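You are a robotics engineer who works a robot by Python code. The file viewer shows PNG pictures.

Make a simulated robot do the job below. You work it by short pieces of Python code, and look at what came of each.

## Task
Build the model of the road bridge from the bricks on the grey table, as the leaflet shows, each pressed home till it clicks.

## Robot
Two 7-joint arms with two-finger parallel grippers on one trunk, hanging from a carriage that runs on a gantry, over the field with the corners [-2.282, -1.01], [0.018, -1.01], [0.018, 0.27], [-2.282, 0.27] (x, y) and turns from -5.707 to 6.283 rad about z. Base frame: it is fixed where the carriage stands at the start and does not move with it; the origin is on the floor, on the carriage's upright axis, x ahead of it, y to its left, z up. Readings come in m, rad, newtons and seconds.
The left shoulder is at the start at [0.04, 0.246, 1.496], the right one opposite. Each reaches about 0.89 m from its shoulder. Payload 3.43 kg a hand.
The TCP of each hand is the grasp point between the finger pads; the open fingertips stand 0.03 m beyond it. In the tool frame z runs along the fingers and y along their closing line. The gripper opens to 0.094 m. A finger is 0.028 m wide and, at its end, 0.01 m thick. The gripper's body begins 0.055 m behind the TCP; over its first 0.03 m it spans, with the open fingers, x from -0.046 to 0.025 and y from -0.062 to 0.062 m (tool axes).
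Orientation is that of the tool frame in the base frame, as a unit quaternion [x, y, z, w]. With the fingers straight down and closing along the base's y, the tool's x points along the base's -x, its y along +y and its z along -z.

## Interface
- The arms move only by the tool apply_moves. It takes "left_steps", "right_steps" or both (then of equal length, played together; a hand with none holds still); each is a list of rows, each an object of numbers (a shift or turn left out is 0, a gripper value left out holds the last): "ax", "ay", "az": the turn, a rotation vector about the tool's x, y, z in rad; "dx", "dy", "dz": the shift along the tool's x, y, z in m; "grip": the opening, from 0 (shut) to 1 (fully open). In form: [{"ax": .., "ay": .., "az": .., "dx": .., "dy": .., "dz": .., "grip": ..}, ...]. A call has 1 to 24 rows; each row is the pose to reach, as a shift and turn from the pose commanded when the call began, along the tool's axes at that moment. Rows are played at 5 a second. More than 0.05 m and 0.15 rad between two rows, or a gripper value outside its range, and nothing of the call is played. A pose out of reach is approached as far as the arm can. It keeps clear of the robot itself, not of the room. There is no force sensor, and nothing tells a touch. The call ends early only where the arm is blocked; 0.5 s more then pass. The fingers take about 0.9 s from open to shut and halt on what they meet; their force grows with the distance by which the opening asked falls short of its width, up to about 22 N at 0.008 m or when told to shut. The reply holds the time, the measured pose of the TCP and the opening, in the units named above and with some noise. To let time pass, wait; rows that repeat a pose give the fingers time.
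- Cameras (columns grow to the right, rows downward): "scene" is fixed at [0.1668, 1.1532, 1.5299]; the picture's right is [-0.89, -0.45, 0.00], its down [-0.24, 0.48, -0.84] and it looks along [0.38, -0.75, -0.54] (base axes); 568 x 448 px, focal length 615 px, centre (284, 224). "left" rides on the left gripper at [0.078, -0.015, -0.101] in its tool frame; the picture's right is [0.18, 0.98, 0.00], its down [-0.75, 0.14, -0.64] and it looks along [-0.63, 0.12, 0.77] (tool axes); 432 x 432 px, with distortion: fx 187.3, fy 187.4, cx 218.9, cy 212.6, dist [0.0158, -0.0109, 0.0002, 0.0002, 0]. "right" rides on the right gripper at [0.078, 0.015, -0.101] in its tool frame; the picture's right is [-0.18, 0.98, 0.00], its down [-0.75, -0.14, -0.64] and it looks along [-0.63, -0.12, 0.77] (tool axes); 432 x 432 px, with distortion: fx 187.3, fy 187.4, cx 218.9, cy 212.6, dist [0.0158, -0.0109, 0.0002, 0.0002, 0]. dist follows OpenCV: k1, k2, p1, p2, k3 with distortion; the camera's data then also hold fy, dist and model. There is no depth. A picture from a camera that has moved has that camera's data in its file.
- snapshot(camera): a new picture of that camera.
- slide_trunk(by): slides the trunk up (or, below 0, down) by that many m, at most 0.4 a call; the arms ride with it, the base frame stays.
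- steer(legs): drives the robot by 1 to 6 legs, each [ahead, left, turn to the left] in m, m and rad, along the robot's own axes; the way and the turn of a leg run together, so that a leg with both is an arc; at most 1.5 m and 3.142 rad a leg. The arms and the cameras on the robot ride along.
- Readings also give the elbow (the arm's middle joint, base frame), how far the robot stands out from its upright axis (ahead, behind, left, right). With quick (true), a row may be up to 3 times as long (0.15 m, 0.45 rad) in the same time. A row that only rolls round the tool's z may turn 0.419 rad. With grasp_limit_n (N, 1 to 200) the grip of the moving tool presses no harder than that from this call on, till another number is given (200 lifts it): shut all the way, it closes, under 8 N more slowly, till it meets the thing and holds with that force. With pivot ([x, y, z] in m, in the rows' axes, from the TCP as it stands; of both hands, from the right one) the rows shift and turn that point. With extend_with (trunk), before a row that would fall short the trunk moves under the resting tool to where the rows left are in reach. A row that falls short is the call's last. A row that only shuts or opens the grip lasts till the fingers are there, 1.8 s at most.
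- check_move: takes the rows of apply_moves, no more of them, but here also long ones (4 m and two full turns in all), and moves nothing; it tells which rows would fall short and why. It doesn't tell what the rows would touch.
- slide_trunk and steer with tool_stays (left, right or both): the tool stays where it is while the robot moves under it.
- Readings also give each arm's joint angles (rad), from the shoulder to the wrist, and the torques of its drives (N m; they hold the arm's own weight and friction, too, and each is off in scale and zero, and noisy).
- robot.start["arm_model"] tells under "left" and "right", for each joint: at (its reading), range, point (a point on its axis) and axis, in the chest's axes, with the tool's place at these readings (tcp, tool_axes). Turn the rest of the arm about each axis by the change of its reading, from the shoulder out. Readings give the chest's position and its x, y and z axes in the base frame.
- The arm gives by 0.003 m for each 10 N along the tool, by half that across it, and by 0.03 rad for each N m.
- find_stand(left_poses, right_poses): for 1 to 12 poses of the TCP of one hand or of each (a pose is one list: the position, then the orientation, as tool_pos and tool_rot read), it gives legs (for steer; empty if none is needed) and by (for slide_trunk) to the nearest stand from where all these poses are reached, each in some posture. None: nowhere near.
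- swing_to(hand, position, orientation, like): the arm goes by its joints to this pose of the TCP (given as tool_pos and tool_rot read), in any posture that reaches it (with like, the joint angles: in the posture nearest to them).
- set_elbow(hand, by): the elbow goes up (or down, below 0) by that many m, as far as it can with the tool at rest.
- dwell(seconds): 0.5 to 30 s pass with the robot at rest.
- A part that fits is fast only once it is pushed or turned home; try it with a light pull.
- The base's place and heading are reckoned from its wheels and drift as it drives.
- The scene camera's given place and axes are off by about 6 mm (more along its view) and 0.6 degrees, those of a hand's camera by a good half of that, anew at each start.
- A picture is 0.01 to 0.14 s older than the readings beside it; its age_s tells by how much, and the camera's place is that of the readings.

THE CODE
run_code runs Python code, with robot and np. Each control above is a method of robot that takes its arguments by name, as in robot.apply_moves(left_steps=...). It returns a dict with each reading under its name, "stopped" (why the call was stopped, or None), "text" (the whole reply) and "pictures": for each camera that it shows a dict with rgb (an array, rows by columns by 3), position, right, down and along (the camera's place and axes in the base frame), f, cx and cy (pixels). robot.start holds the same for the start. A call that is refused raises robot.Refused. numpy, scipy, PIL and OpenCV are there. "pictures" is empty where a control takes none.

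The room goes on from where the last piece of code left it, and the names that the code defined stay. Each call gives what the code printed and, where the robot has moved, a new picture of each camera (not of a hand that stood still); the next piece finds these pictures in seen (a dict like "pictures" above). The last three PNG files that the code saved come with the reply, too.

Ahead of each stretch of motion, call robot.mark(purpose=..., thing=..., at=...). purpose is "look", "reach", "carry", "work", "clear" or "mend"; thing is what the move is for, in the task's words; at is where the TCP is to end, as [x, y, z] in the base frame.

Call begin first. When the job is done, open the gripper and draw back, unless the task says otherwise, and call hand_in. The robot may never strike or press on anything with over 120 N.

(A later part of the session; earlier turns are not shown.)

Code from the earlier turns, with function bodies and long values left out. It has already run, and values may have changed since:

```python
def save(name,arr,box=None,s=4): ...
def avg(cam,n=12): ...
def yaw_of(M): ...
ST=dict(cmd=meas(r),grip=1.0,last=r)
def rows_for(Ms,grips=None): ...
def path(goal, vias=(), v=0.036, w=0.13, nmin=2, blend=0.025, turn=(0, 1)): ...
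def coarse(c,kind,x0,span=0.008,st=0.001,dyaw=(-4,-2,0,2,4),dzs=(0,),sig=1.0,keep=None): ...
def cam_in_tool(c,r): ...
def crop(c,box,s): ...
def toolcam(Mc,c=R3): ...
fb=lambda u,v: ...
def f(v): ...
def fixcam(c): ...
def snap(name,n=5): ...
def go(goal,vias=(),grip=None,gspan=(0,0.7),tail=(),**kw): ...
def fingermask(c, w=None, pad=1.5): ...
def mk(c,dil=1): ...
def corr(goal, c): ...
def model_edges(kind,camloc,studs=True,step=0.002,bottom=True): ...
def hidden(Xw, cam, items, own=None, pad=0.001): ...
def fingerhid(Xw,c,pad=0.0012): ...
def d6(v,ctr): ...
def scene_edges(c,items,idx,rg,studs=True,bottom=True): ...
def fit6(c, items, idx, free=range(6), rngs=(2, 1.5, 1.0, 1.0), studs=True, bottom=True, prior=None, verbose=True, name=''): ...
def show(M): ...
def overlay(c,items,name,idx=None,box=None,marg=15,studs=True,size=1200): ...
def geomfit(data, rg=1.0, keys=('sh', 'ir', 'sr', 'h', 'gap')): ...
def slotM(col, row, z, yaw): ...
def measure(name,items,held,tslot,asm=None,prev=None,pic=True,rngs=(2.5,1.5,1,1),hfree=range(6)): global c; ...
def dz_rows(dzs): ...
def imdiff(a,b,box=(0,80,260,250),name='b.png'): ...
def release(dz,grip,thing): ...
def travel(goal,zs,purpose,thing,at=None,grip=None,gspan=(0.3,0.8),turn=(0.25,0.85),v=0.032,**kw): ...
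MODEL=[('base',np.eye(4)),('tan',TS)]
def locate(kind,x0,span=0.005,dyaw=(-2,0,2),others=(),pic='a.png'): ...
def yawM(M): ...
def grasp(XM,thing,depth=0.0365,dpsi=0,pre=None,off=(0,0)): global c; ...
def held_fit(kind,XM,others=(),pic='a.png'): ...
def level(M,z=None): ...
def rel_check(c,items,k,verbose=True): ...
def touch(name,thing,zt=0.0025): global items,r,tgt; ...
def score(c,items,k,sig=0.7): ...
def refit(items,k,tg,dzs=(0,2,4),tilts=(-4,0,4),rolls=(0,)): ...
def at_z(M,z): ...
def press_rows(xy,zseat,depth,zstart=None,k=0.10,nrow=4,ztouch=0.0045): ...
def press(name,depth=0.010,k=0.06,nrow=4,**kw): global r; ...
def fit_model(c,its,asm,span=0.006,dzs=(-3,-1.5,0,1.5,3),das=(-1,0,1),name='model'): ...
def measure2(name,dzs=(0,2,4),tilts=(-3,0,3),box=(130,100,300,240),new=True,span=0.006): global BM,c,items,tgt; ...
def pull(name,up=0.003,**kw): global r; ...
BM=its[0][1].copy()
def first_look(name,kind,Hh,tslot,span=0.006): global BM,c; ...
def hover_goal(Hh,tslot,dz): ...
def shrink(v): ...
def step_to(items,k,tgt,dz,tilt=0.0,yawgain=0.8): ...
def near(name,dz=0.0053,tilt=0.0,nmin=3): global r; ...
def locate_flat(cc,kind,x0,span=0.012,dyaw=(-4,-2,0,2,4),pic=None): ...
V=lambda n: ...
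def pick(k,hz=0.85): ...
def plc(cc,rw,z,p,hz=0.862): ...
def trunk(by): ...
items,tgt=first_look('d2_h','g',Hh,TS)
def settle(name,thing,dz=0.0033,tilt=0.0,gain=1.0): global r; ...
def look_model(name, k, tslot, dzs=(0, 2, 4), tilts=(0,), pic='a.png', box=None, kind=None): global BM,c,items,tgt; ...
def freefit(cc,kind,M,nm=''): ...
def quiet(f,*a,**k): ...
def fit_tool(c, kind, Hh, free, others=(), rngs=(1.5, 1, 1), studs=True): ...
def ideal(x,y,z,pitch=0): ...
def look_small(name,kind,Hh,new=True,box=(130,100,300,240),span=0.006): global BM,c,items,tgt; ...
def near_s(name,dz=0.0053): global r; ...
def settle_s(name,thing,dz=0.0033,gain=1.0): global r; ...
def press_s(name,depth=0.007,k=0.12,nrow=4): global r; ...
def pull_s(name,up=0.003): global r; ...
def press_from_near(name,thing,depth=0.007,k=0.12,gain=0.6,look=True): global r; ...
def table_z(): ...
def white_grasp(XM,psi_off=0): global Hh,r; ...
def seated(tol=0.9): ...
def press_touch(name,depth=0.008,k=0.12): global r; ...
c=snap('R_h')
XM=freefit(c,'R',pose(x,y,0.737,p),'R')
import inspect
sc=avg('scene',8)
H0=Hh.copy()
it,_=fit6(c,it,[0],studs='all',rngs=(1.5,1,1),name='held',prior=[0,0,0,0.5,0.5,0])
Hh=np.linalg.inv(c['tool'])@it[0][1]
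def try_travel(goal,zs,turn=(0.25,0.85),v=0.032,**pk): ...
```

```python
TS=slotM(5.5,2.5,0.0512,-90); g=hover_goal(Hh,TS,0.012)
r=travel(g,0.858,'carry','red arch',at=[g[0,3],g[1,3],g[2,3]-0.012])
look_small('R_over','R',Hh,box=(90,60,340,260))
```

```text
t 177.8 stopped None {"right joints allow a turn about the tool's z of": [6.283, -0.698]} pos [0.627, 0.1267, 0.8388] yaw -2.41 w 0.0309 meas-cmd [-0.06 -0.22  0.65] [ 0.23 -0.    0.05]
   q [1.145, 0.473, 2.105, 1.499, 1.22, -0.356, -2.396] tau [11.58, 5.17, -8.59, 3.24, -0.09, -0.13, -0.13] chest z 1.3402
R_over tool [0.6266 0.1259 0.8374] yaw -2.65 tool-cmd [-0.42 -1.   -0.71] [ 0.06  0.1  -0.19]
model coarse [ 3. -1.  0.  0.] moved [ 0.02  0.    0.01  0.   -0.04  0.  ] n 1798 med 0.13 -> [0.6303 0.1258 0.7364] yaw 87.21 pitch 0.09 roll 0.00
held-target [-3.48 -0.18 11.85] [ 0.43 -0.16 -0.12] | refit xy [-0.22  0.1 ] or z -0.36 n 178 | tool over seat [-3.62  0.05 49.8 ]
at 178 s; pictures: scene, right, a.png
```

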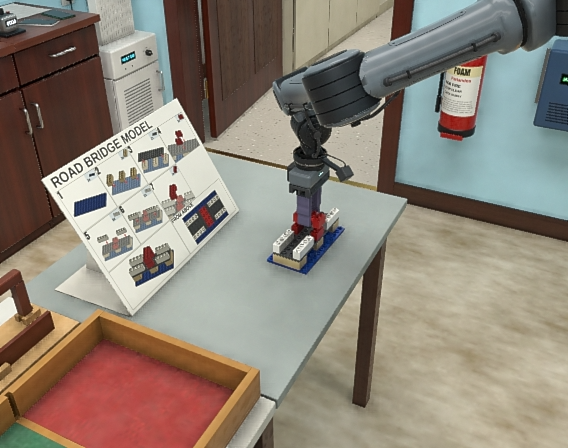

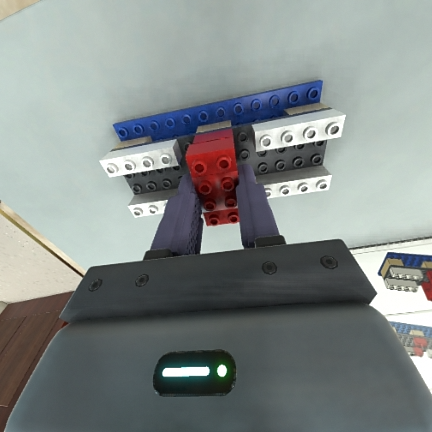

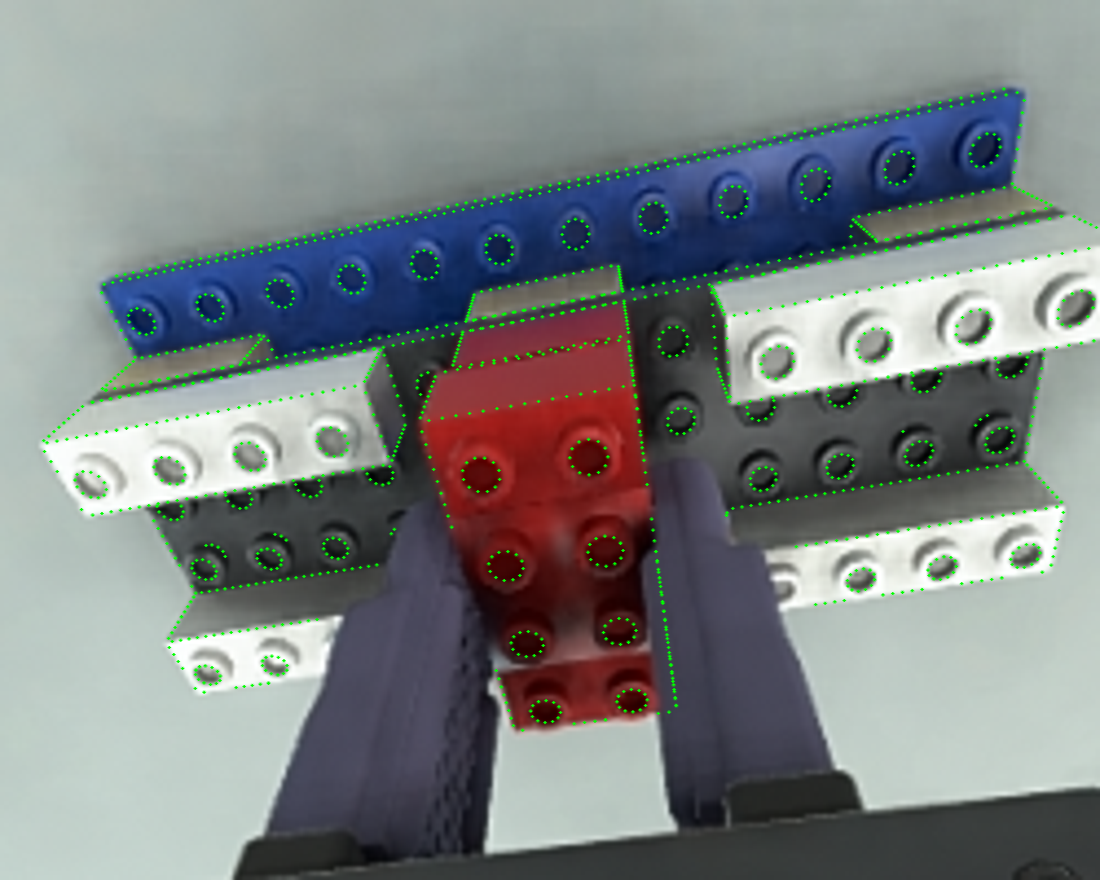

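```python
near_s('R_near',dz=0.0052)
overlay(c,items,'a.png',box=(90,60,350,260),size=1100)
```

```text
t 178.6 stopped None {"right joints allow a turn about the tool's z of": [6.283, -0.698]} pos [0.6306, 0.1277, 0.8328] yaw -2.52 w 0.0309 meas-cmd [0.96 0.65 1.3 ] [ 0.12  0.11 -0.16]
   q [1.133, 0.48, 2.115, 1.47, 1.206, -0.353, -2.377] tau [11.0, 6.08, -8.53, 3.19, -0.1, -0.09, -0.12] chest z 1.3402
R_near tool [0.6289 0.1263 0.8324] yaw -2.65 tool-cmd [-0.75 -0.75  0.86] [ 0.22  0.13 -0.29]
model coarse [-2.  0.  0.  0.] moved [ 0.01 -0.01  0.01 -0.01 -0.03 -0.01] n 1877 med 0.13 -> [0.6283 0.1260 0.7370] yaw 87.23 pitch -0.04 roll 0.05
held-target [0.67 0.26 6.24] [ 0.46 -0.18 -0.16] | refit xy [-0.15  0.12] or z -0.29 n 179 | tool over seat [ 0.54  0.38 44.19]
at 179 s; pictures: scene, right, a.png
```

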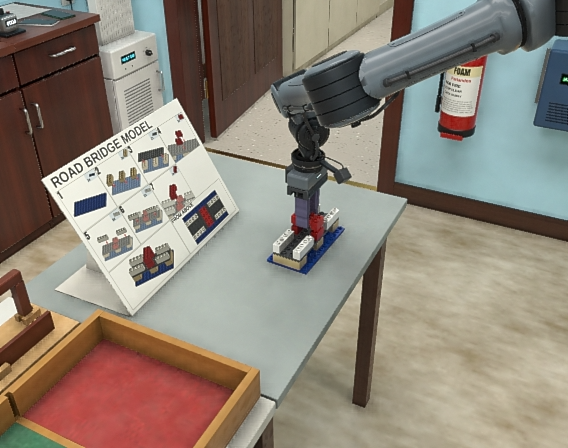

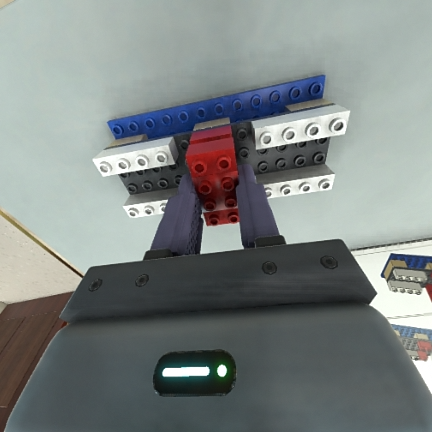

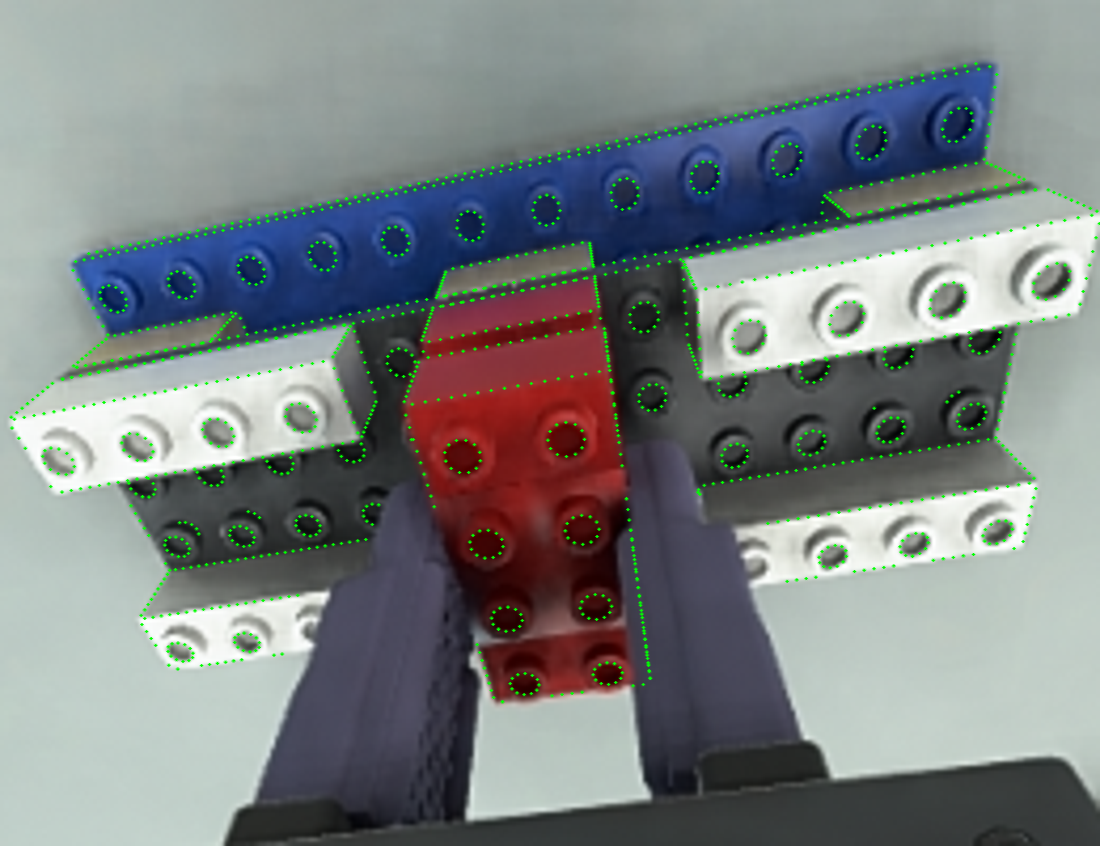

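```python
settle_s('R_set','red arch',dz=0.0035,gain=1.0)
overlay(c,items,'a.png',box=(130,100,300,240),size=1100)
```

```text
t 179.5 stopped None {"right joints allow a turn about the tool's z of": [5.934, -0.698]} pos [0.6301, 0.1266, 0.8288] yaw -2.06 w 0.0309 meas-cmd [ 0.94 -0.26  0.04] [ 0.11 -0.    0.17]
   q [1.126, 0.48, 2.119, 1.464, 1.203, -0.356, -2.381] tau [10.91, 6.11, -8.39, 3.15, -0.08, -0.19, -0.15] chest z 1.3402
R_set tool [0.6293 0.1274 0.8302] yaw -2.17 tool-cmd [0.13 0.5  1.48] [0.12 0.16 0.06]
model coarse [1. 1. 0. 0.] moved [ 0.01  0.01  0.01  0.02 -0.03  0.01] n 1836 med 0.11 -> [0.6292 0.1273 0.7376] yaw 87.20 pitch 0.04 roll 0.09
held-target [ 0.12 -0.13  3.51] [ 0.44 -0.18  0.35] | refit xy [-0.17  0.11] or z -0.35 n 178 | tool over seat [1.000e-02 6.000e-02 4.146e+01]
at 179 s; pictures: scene, a.png
```

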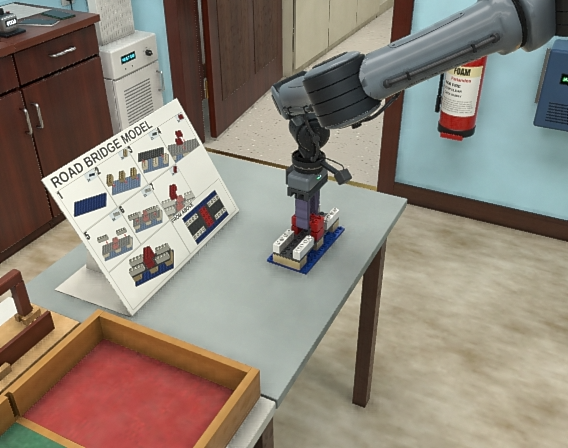

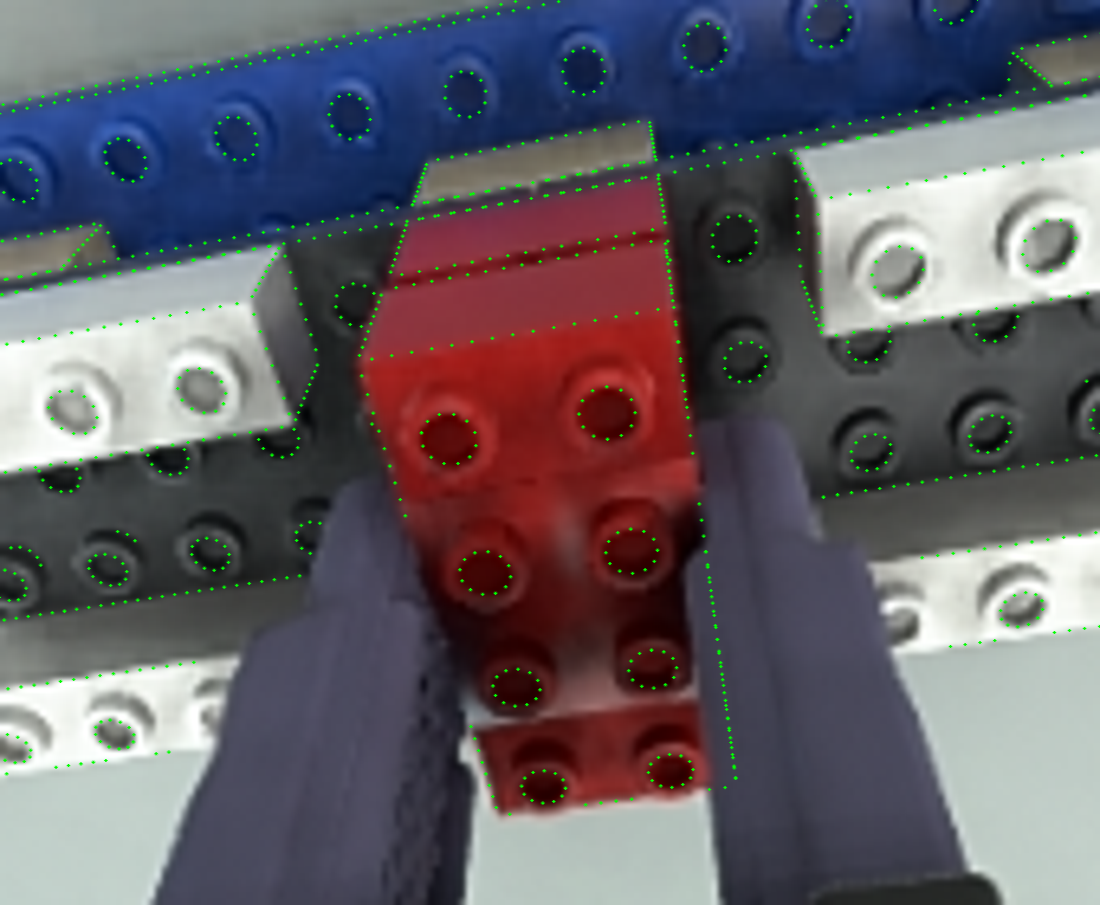

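```python
press_touch('R_press',depth=0.008,k=0.10)
print('seated',seated())
overlay(c,items,'a.png',box=(130,100,300,240),size=1100)
save('b.png',c['rgb'],(130,100,300,240),6)
```

```text
t 180.5 stopped None {"right joints allow a turn about the tool's z of": [5.76, -0.873]} pos [0.6295, 0.1269, 0.8259] yaw -2.29 w 0.0309 meas-cmd [ 1.33 -0.11  8.65] [ 0.11 -0.   -0.06]
   q [1.117, 0.476, 2.129, 1.457, 1.19, -0.361, -2.367] tau [7.81, 4.13, -3.4, -0.06, -1.17, -0.38, -0.18] chest z 1.3402
R_press tool [0.63   0.1259 0.8268] yaw -2.20 tool-cmd [ 1.83 -1.16  9.57] [ 0.02 -0.02  0.03]
model coarse [ 1.  -2.   1.5  0. ] moved [ 0.02  0.01  0.01  0.02 -0.04  0.01] n 1810 med 0.12 -> [0.6299 0.1257 0.7383] yaw 87.36 pitch -0.03 roll 0.05
held-target [ 0.27 -0.1  -0.61] [ 0.27 -0.32  0.16] | refit xy [-0.28  0.17] or z -0.41 n 166 | tool over seat [ 0.05  0.15 37.34]
seated True
at 181 s; pictures: scene, right, a.png, b.png
```

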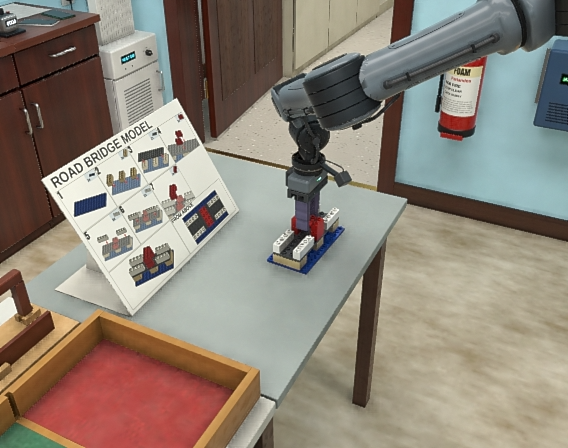

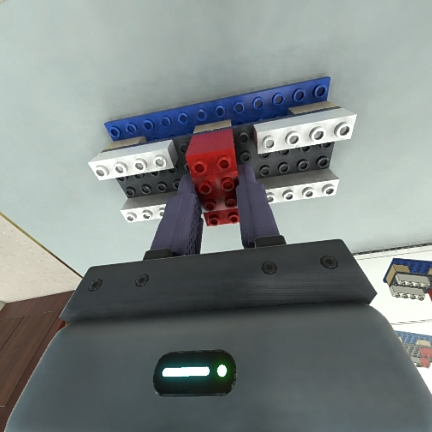

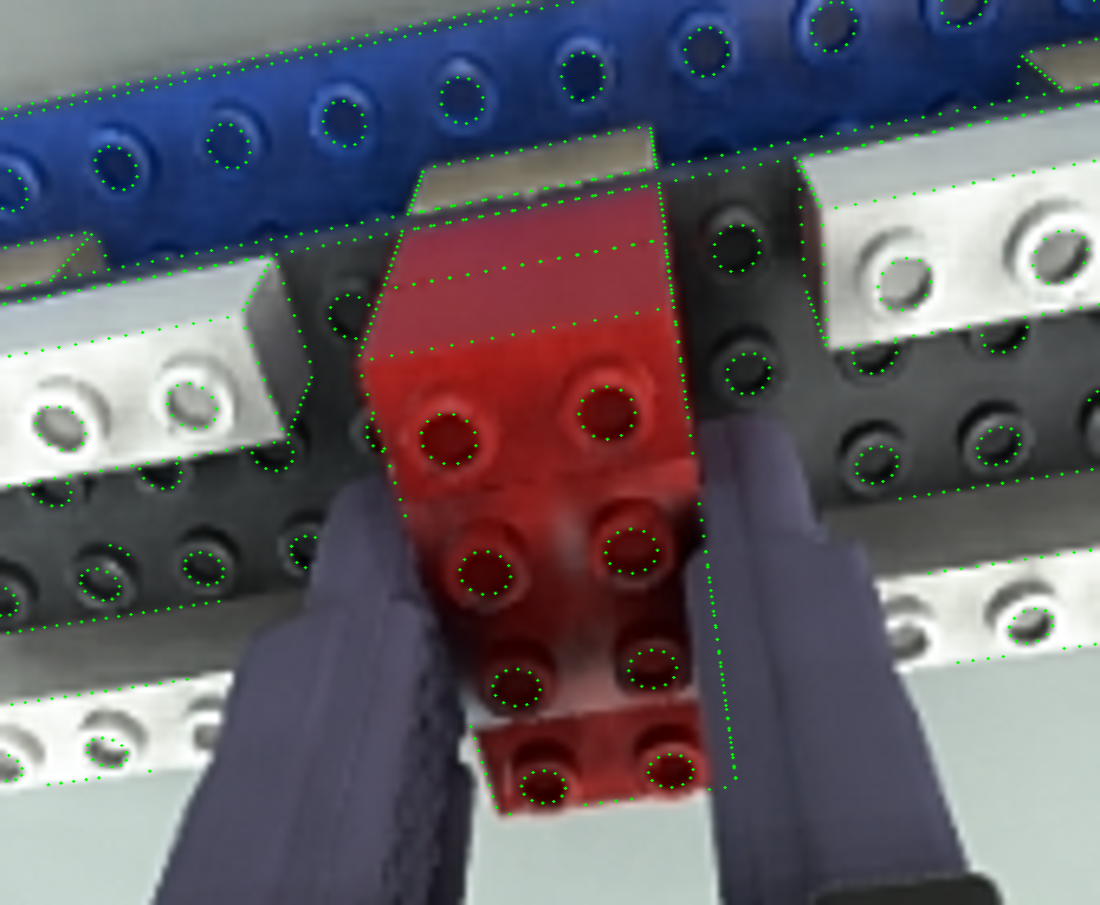

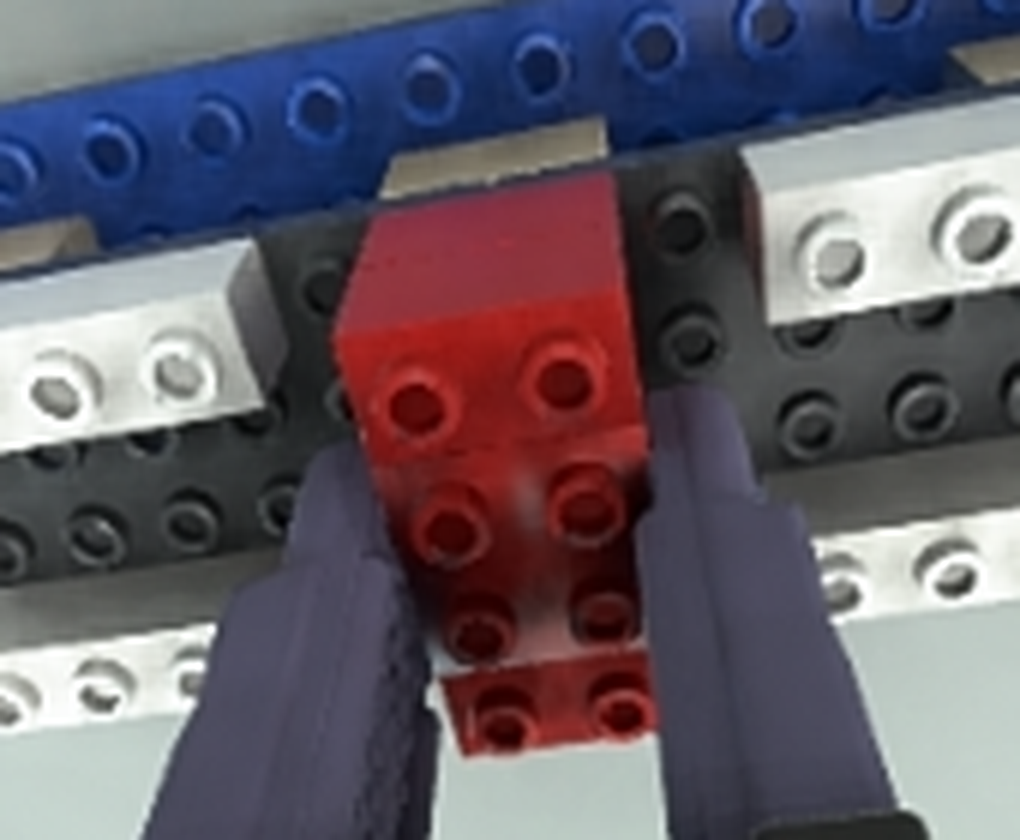

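```python
pull_s('R_pull',up=0.003)
print('seated',seated())
save('b.png',c['rgb'],(80,60,370,250),4)
sc=avg('scene',8); save('s.png',sc['rgb'],(255,185,355,285),10)
```

```text
t 181.4 stopped None {"right joints allow a turn about the tool's z of": [6.283, -0.698]} pos [0.6287, 0.1268, 0.8308] yaw -2.06 w 0.0308 meas-cmd [-0.46 -0.06  2.55] [0.23 0.11 0.17]
   q [1.122, 0.478, 2.117, 1.464, 1.206, -0.361, -2.379] tau [11.08, 6.33, -8.73, 2.89, -0.02, 0.02, -0.07] chest z 1.3397
R_pull tool [0.6278 0.1263 0.8285] yaw -2.22 tool-cmd [-1.32 -0.57  0.23] [0.17 0.13 0.02]
model coarse [-2.  1.  3.  0.] moved [ 0.02  0.01  0.01  0.01 -0.04 -0.  ] n 1809 med 0.13 -> [0.6276 0.1263 0.7399] yaw 87.35 pitch -0.10 roll 0.17
held-target [ 0.25 -0.04 -0.61] [ 0.34 -0.3   0.16] | refit xy [-0.3   0.12] or z -0.47 n 164 | tool over seat [ 0.12  0.11 37.34]
seated True
at 181 s; pictures: scene, right, a.png, b.png, s.png
```

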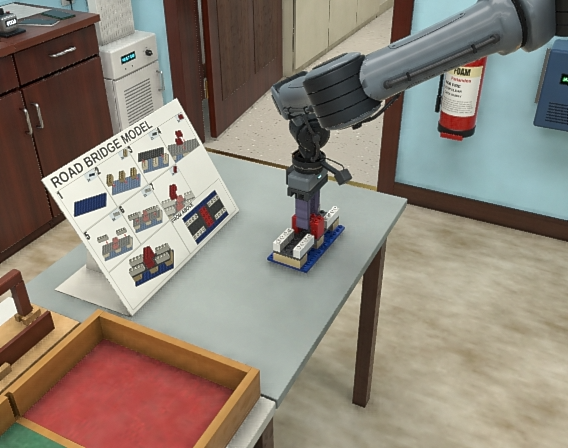

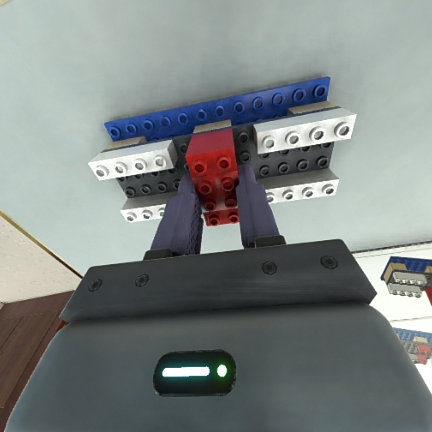

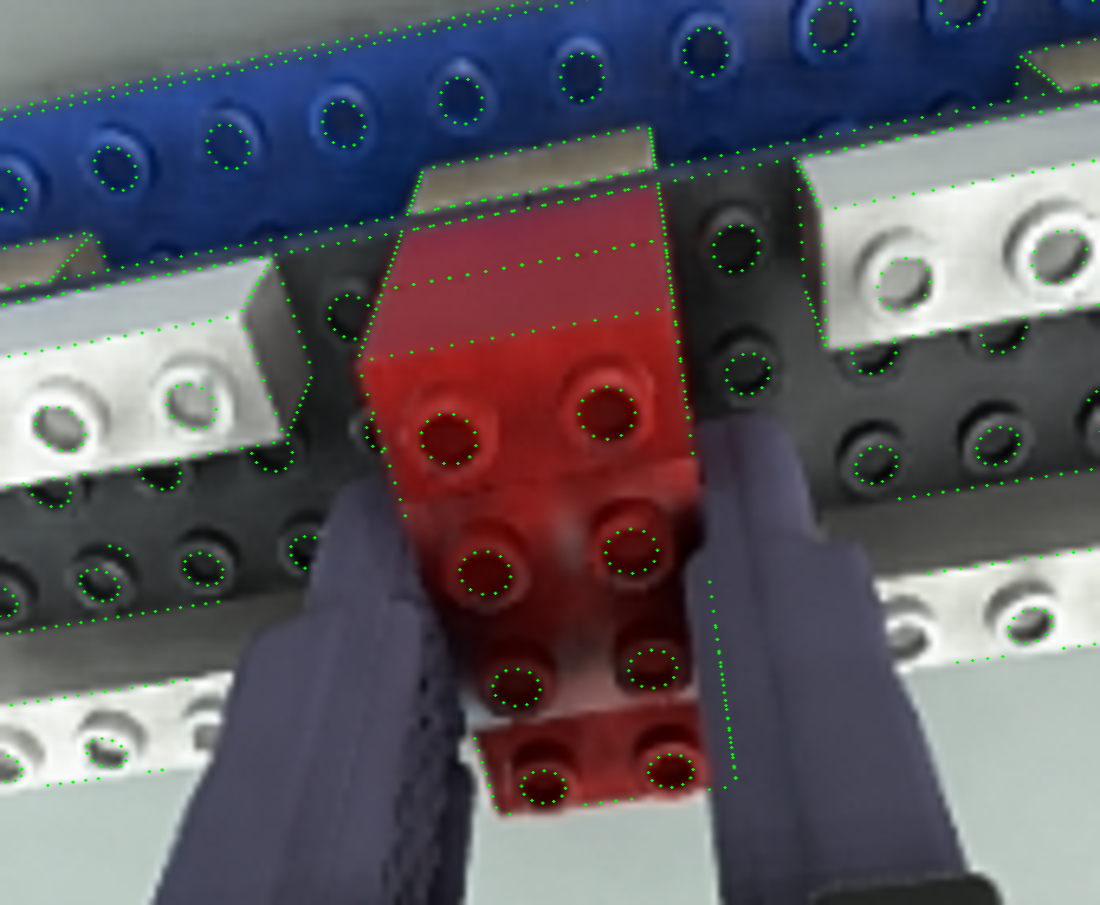

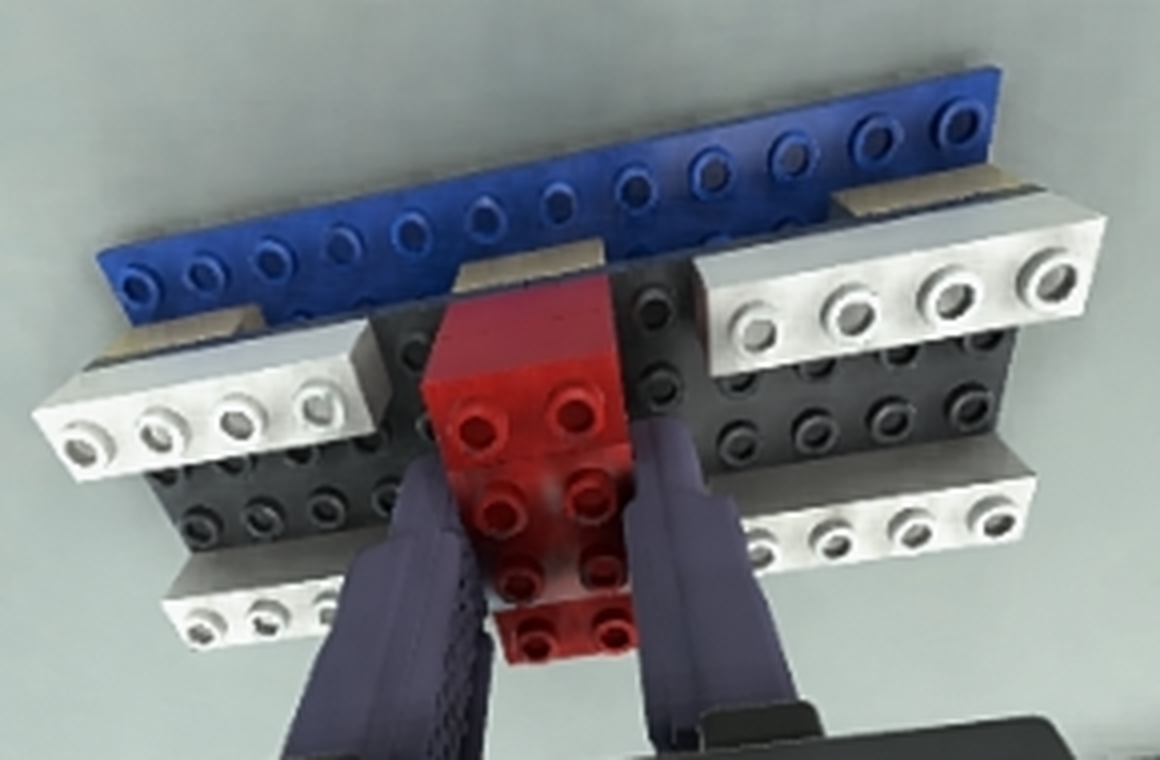

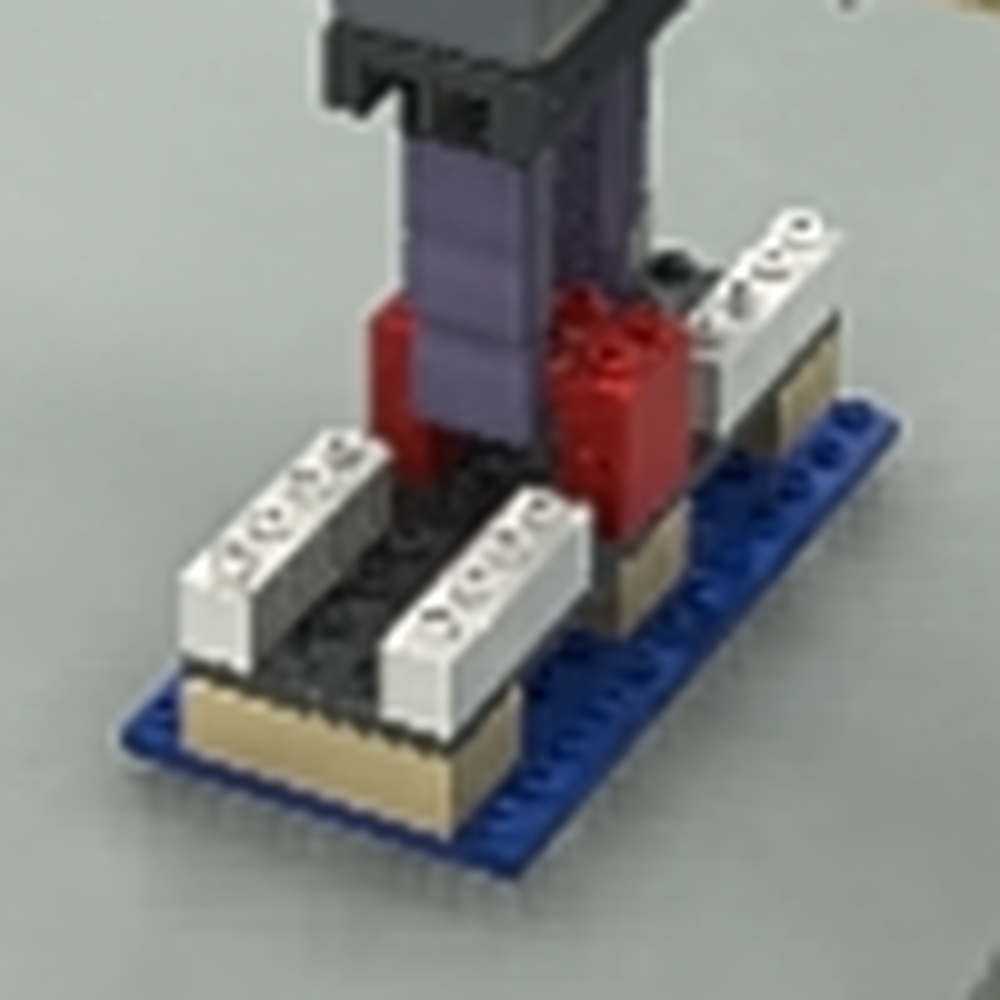

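```python
MODEL.append(('R',TS))
r=release(-0.003,0.55,'red arch')
C=ST['cmd']
for z in (0.87,0.90,0.95):
    Ms=path(at_z(C,z),nmin=3)
    print(z,robot.check_move(right_steps=rows_for(Ms,[None]*len(Ms)))['text'])
c=snap('R_rel')
B0=level(BM,0.737); its=[(k,B0@M) for k,M in MODEL]
its=fit_model(c,its,list(range(len(MODEL))),0.006); BM=its[0][1].copy(); items=its
overlay(c,items,'a.png',box=(80,60,370,250),size=1160)
```

```text
t 182.3 stopped None {"right joints allow a turn about the tool's z of": [5.934, -0.698]} pos [0.6297, 0.1268, 0.8267] yaw -2.06 w 0.0519 meas-cmd [ 0.54 -0.06  1.45] [0.23 0.22 0.17]
   q [1.117, 0.478, 2.124, 1.454, 1.199, -0.361, -2.37] tau [11.52, 5.95, -8.4, 3.16, 0.01, -0.06, -0.1] chest z 1.3398
0.87 every row is in reach
0.9 every row is in reach
0.95 every row is in reach
R_rel tool [0.6285 0.1272 0.8253] yaw -2.10 tool-cmd [-0.68  0.33  0.01] [0.25 0.13 0.13]
model coarse [0. 1. 0. 0.] moved [ 0.    0.01  0.01  0.02 -0.02  0.01] n 2050 med 0.14 -> [0.6280 0.1276 0.7362] yaw 87.55 pitch -0.13 roll 0.09
at 182 s; pictures: scene, right, a.png
```

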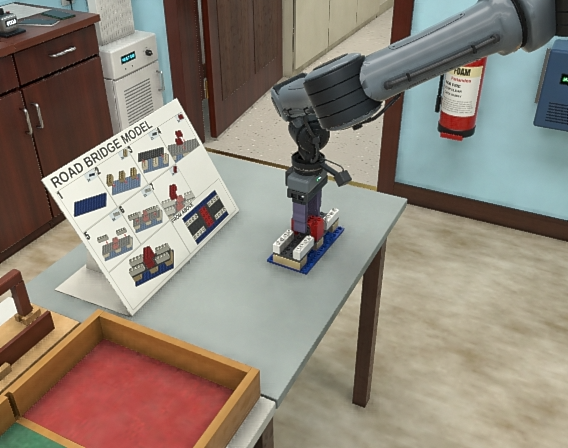

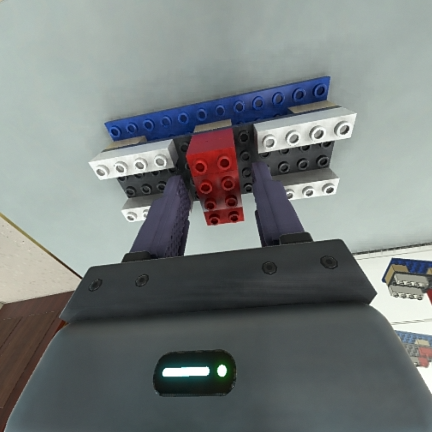

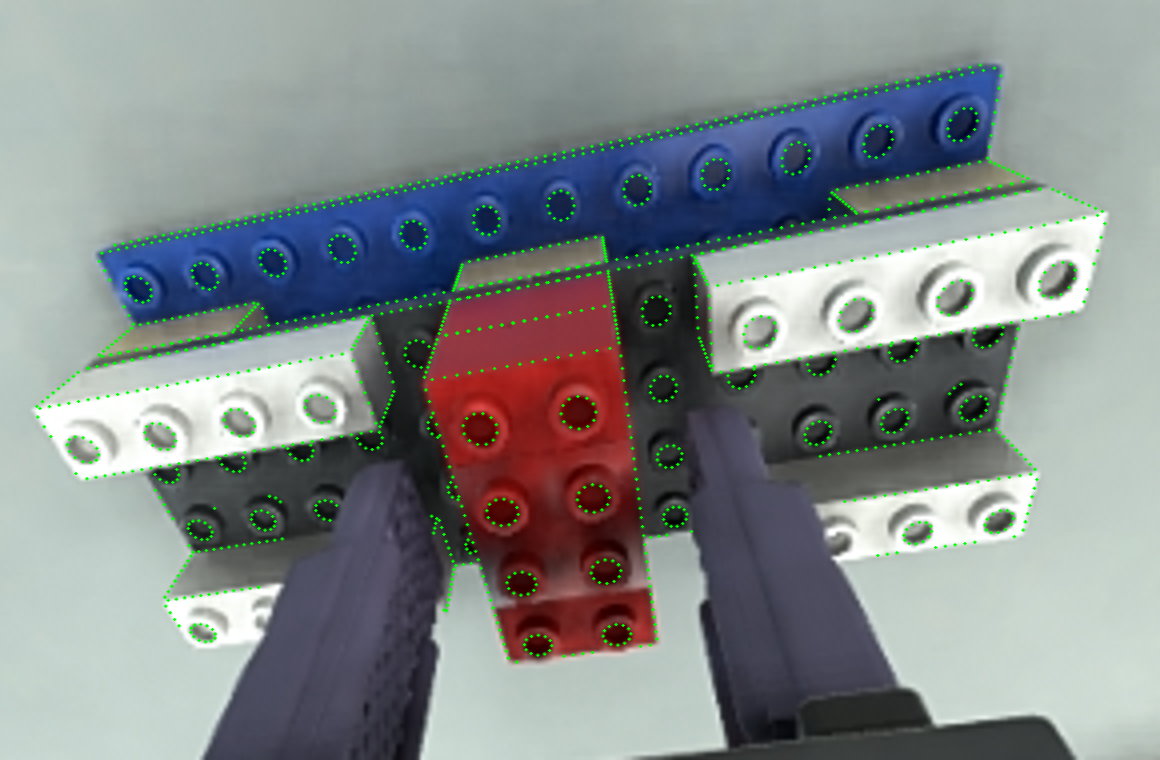

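```python
g=at_z(ST['cmd'],0.95)
robot.mark(purpose='clear',thing='road bridge model',at=g[:3,3].tolist())
r=go(g,grip=1.0,gspan=(0.4,1.0),v=0.026)
for k in range(1,len(MODEL)):
    try: print(MODEL[k][0],end=' '); o=rel_check(c,items,k)
    except Exception as e: print(k,e)
c=snap('final')
B0=level(BM,0.737); its=[(k,B0@M) for k,M in MODEL]
its=fit_model(c,its,list(range(len(MODEL))),0.006); items=its
overlay(c,items,'a.png',marg=15,size=1100)
sc=avg('scene',10); save('s.png',sc['rgb'],(255,185,355,285),10)
save('l.png',sc['rgb'],(30,90,420,330),3)
```

```text
t 183.8 stopped None {"right joints allow a turn about the tool's z of": [6.283, -0.349]} pos [0.6296, 0.1281, 0.9494] yaw -1.95 w 0.094 meas-cmd [ 0.44  1.24 -0.6 ] [-0.11  0.    0.28]
   q [1.515, 0.515, 1.946, 1.758, 1.237, -0.112, -2.656] tau [11.26, -0.02, -9.17, 0.56, 0.06, 0.04, -0.08] chest z 1.3395
tan part 1 tan off its nominal place by [-4.12  2.17  5.91] [ 4.82  5.11 -1.47]
tan part 2 tan off its nominal place by [0.36 0.83 2.52] [ 1.53 -0.19  0.24]
tan part 3 tan off its nominal place by [-0.17 -0.16 -0.74] [ 0.18  0.12 -0.  ]
g part 4 g off its nominal place by [-0.4  -0.6  -1.12] [1.15 0.   0.1 ]
g part 5 g off its nominal place by [ 0.1  -0.47 -0.9 ] [1.25 0.01 0.04]
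r 6 need at least one array to concatenate
r part 7 r off its nominal place by [ 0.04 -0.11  1.22] [ 0.46  0.67 -0.16]
w part 8 w off its nominal place by [-0.57 -0.09  0.04] [-0.15  0.45 -0.36]
w part 9 w off its nominal place by [-0.01 -0.59 -0.79] [-0.11 -0.29  0.26]
w part 10 w off its nominal place by [-0.   -0.52  0.01] [0.52 0.22 0.06]
w part 11 w off its nominal place by [-0.38 -0.3   0.53] [ 0.58  0.35 -0.  ]
R part 12 R off its nominal place by [ 0.04 -0.41 -0.16] [ 1.27 -0.06  0.06]
final tool [0.6287 0.1274 0.9502] yaw -2.10 tool-cmd [-0.43  0.58  0.24] [-0.06 -0.02  0.13]
model coarse [ 1.  -1.   1.5  0. ] moved [ 0.   -0.11 -0.22 -0.07  0.05 -0.  ] n 2496 med 0.20 -> [0.6292 0.1265 0.7371] yaw 87.55 pitch -0.06 roll 0.25
at 184 s; pictures: scene, right, a.png, s.png, l.png
```

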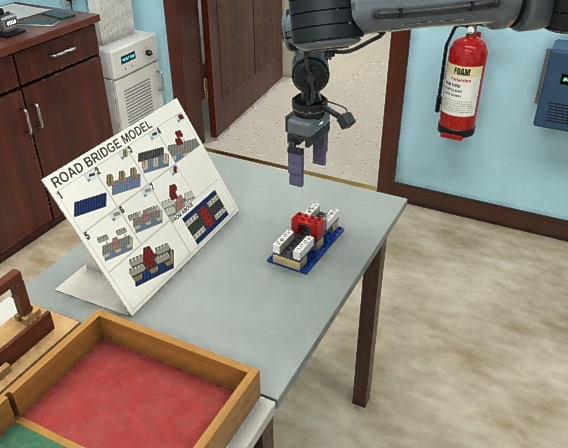

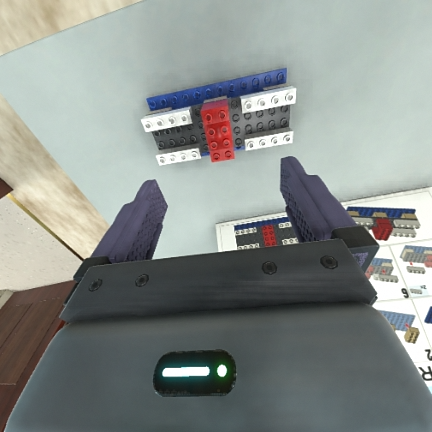

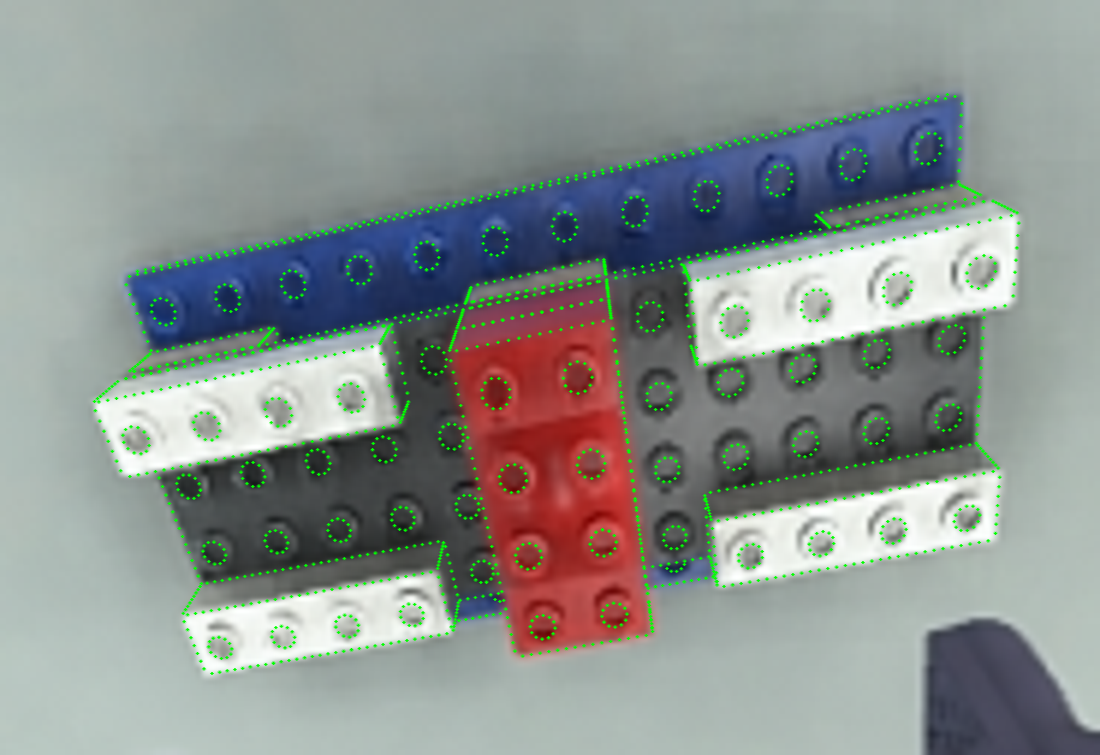

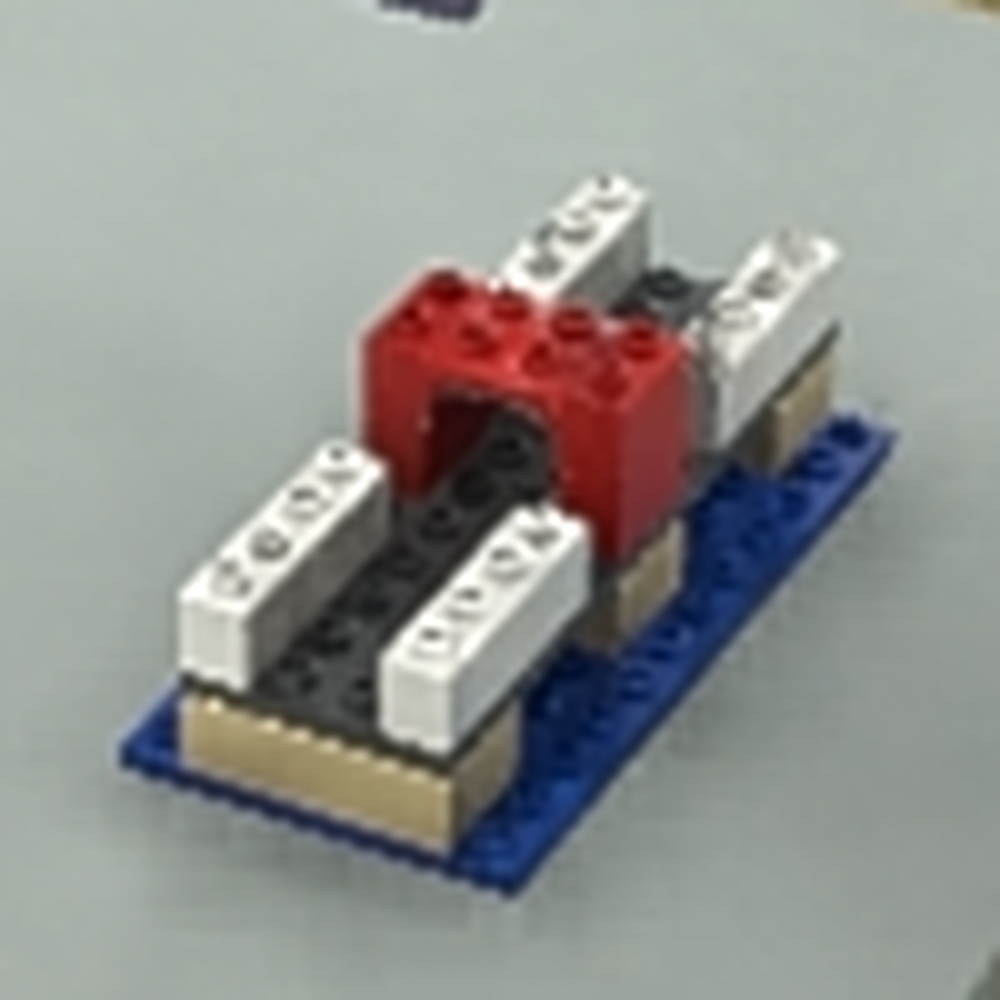

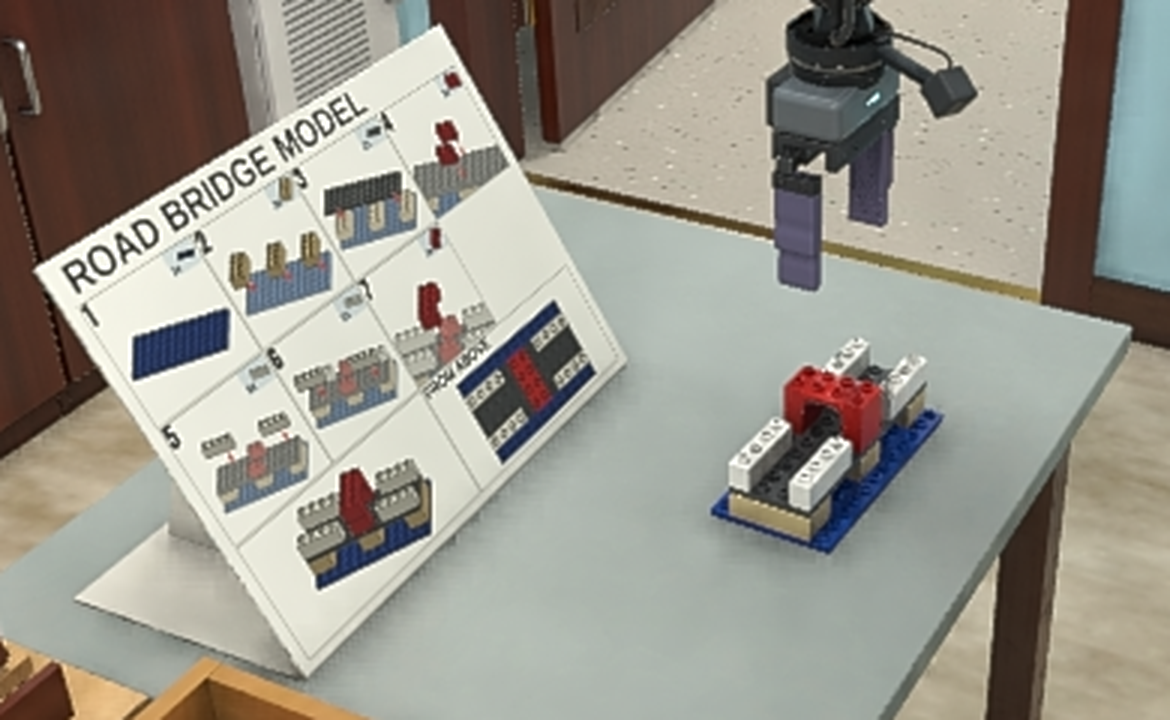

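```python
sc=avg('scene',16)
try:
    its=fit_model(sc,[(k,M.copy()) for k,M in items],list(range(len(MODEL))),0.012)
except Exception as e:
    print('fit',e); its=items
overlay(sc,its,'a.png',box=(260,195,350,280),studs=False,size=1080)
save('b.png',sc['rgb'],(260,195,350,280),12)
print('left pos',ST['last'].get('left_tool_pos'),'left w',ST['last'].get('left_width'),'right',ST['last']['right_tool_pos'],ST['last']['right_width'])
```

```text
fit 'tool'
left pos [-0.2064, 0.8183, 0.8359] left w 0.0942 right [0.6296, 0.1281, 0.9494] 0.094
at 184 s; pictures: a.png, b.png
```

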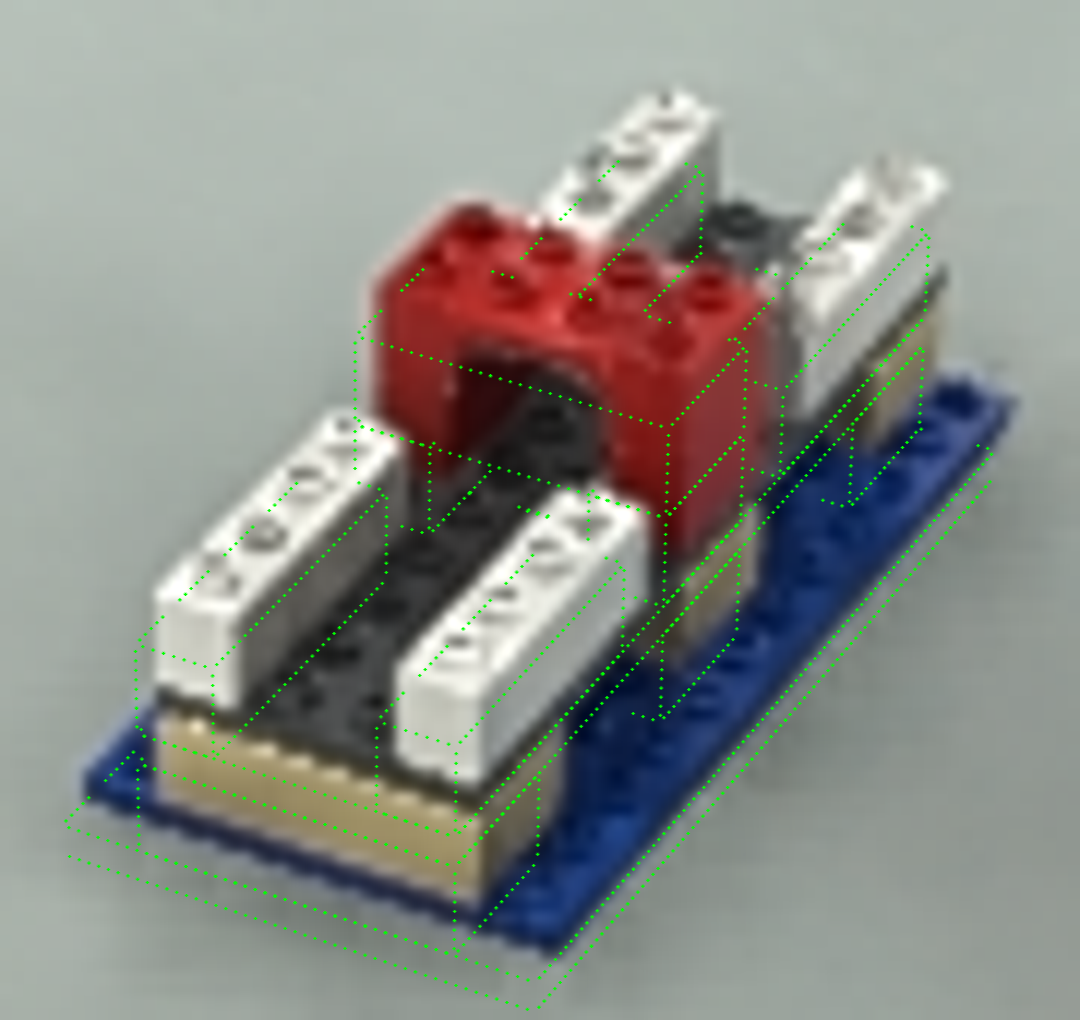

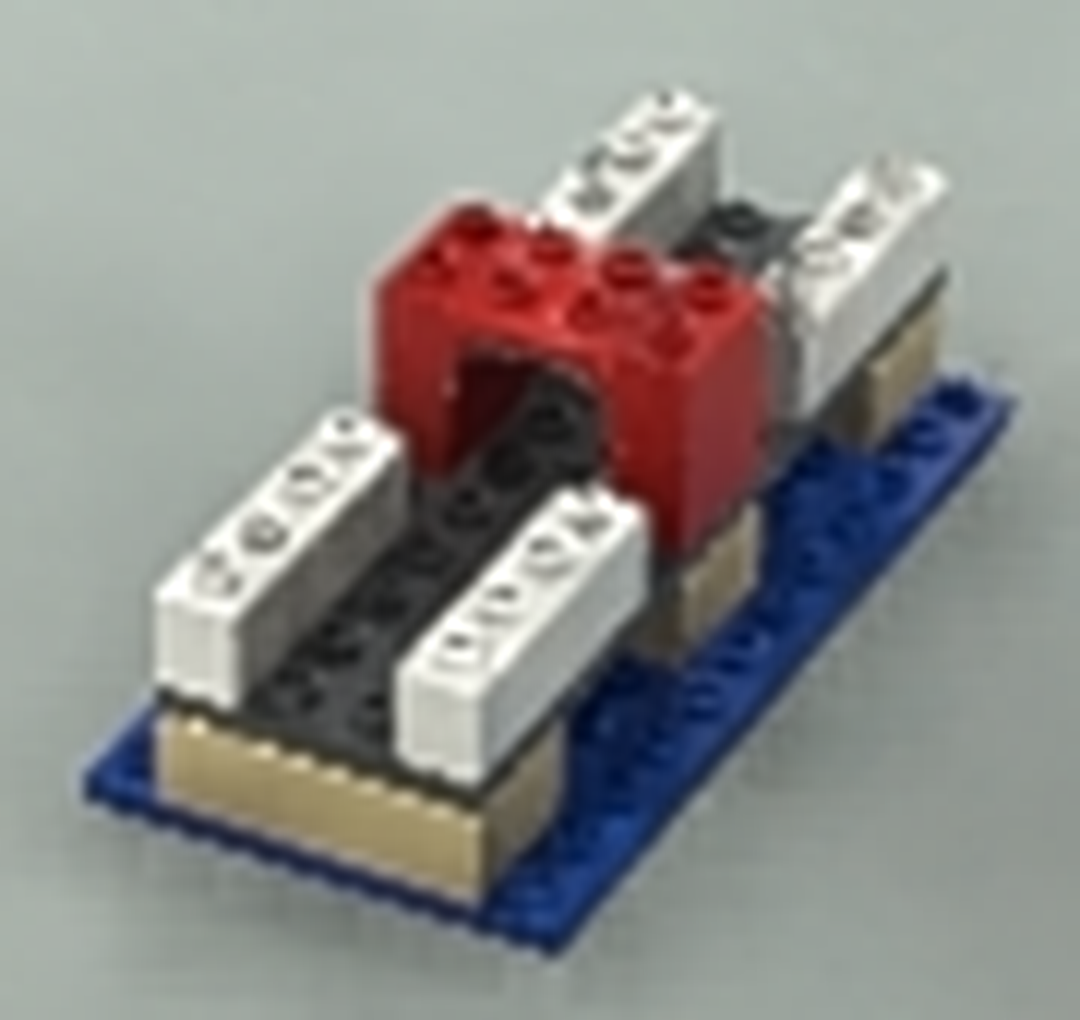

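```python
s2=dict(sc); s2['cx']=sc['cx']+1.7; s2['cy']=sc['cy']-4.5
overlay(s2,items,'a.png',box=(260,195,350,280),studs=False,size=1080)
```

```text
at 184 s; pictures: a.png
```

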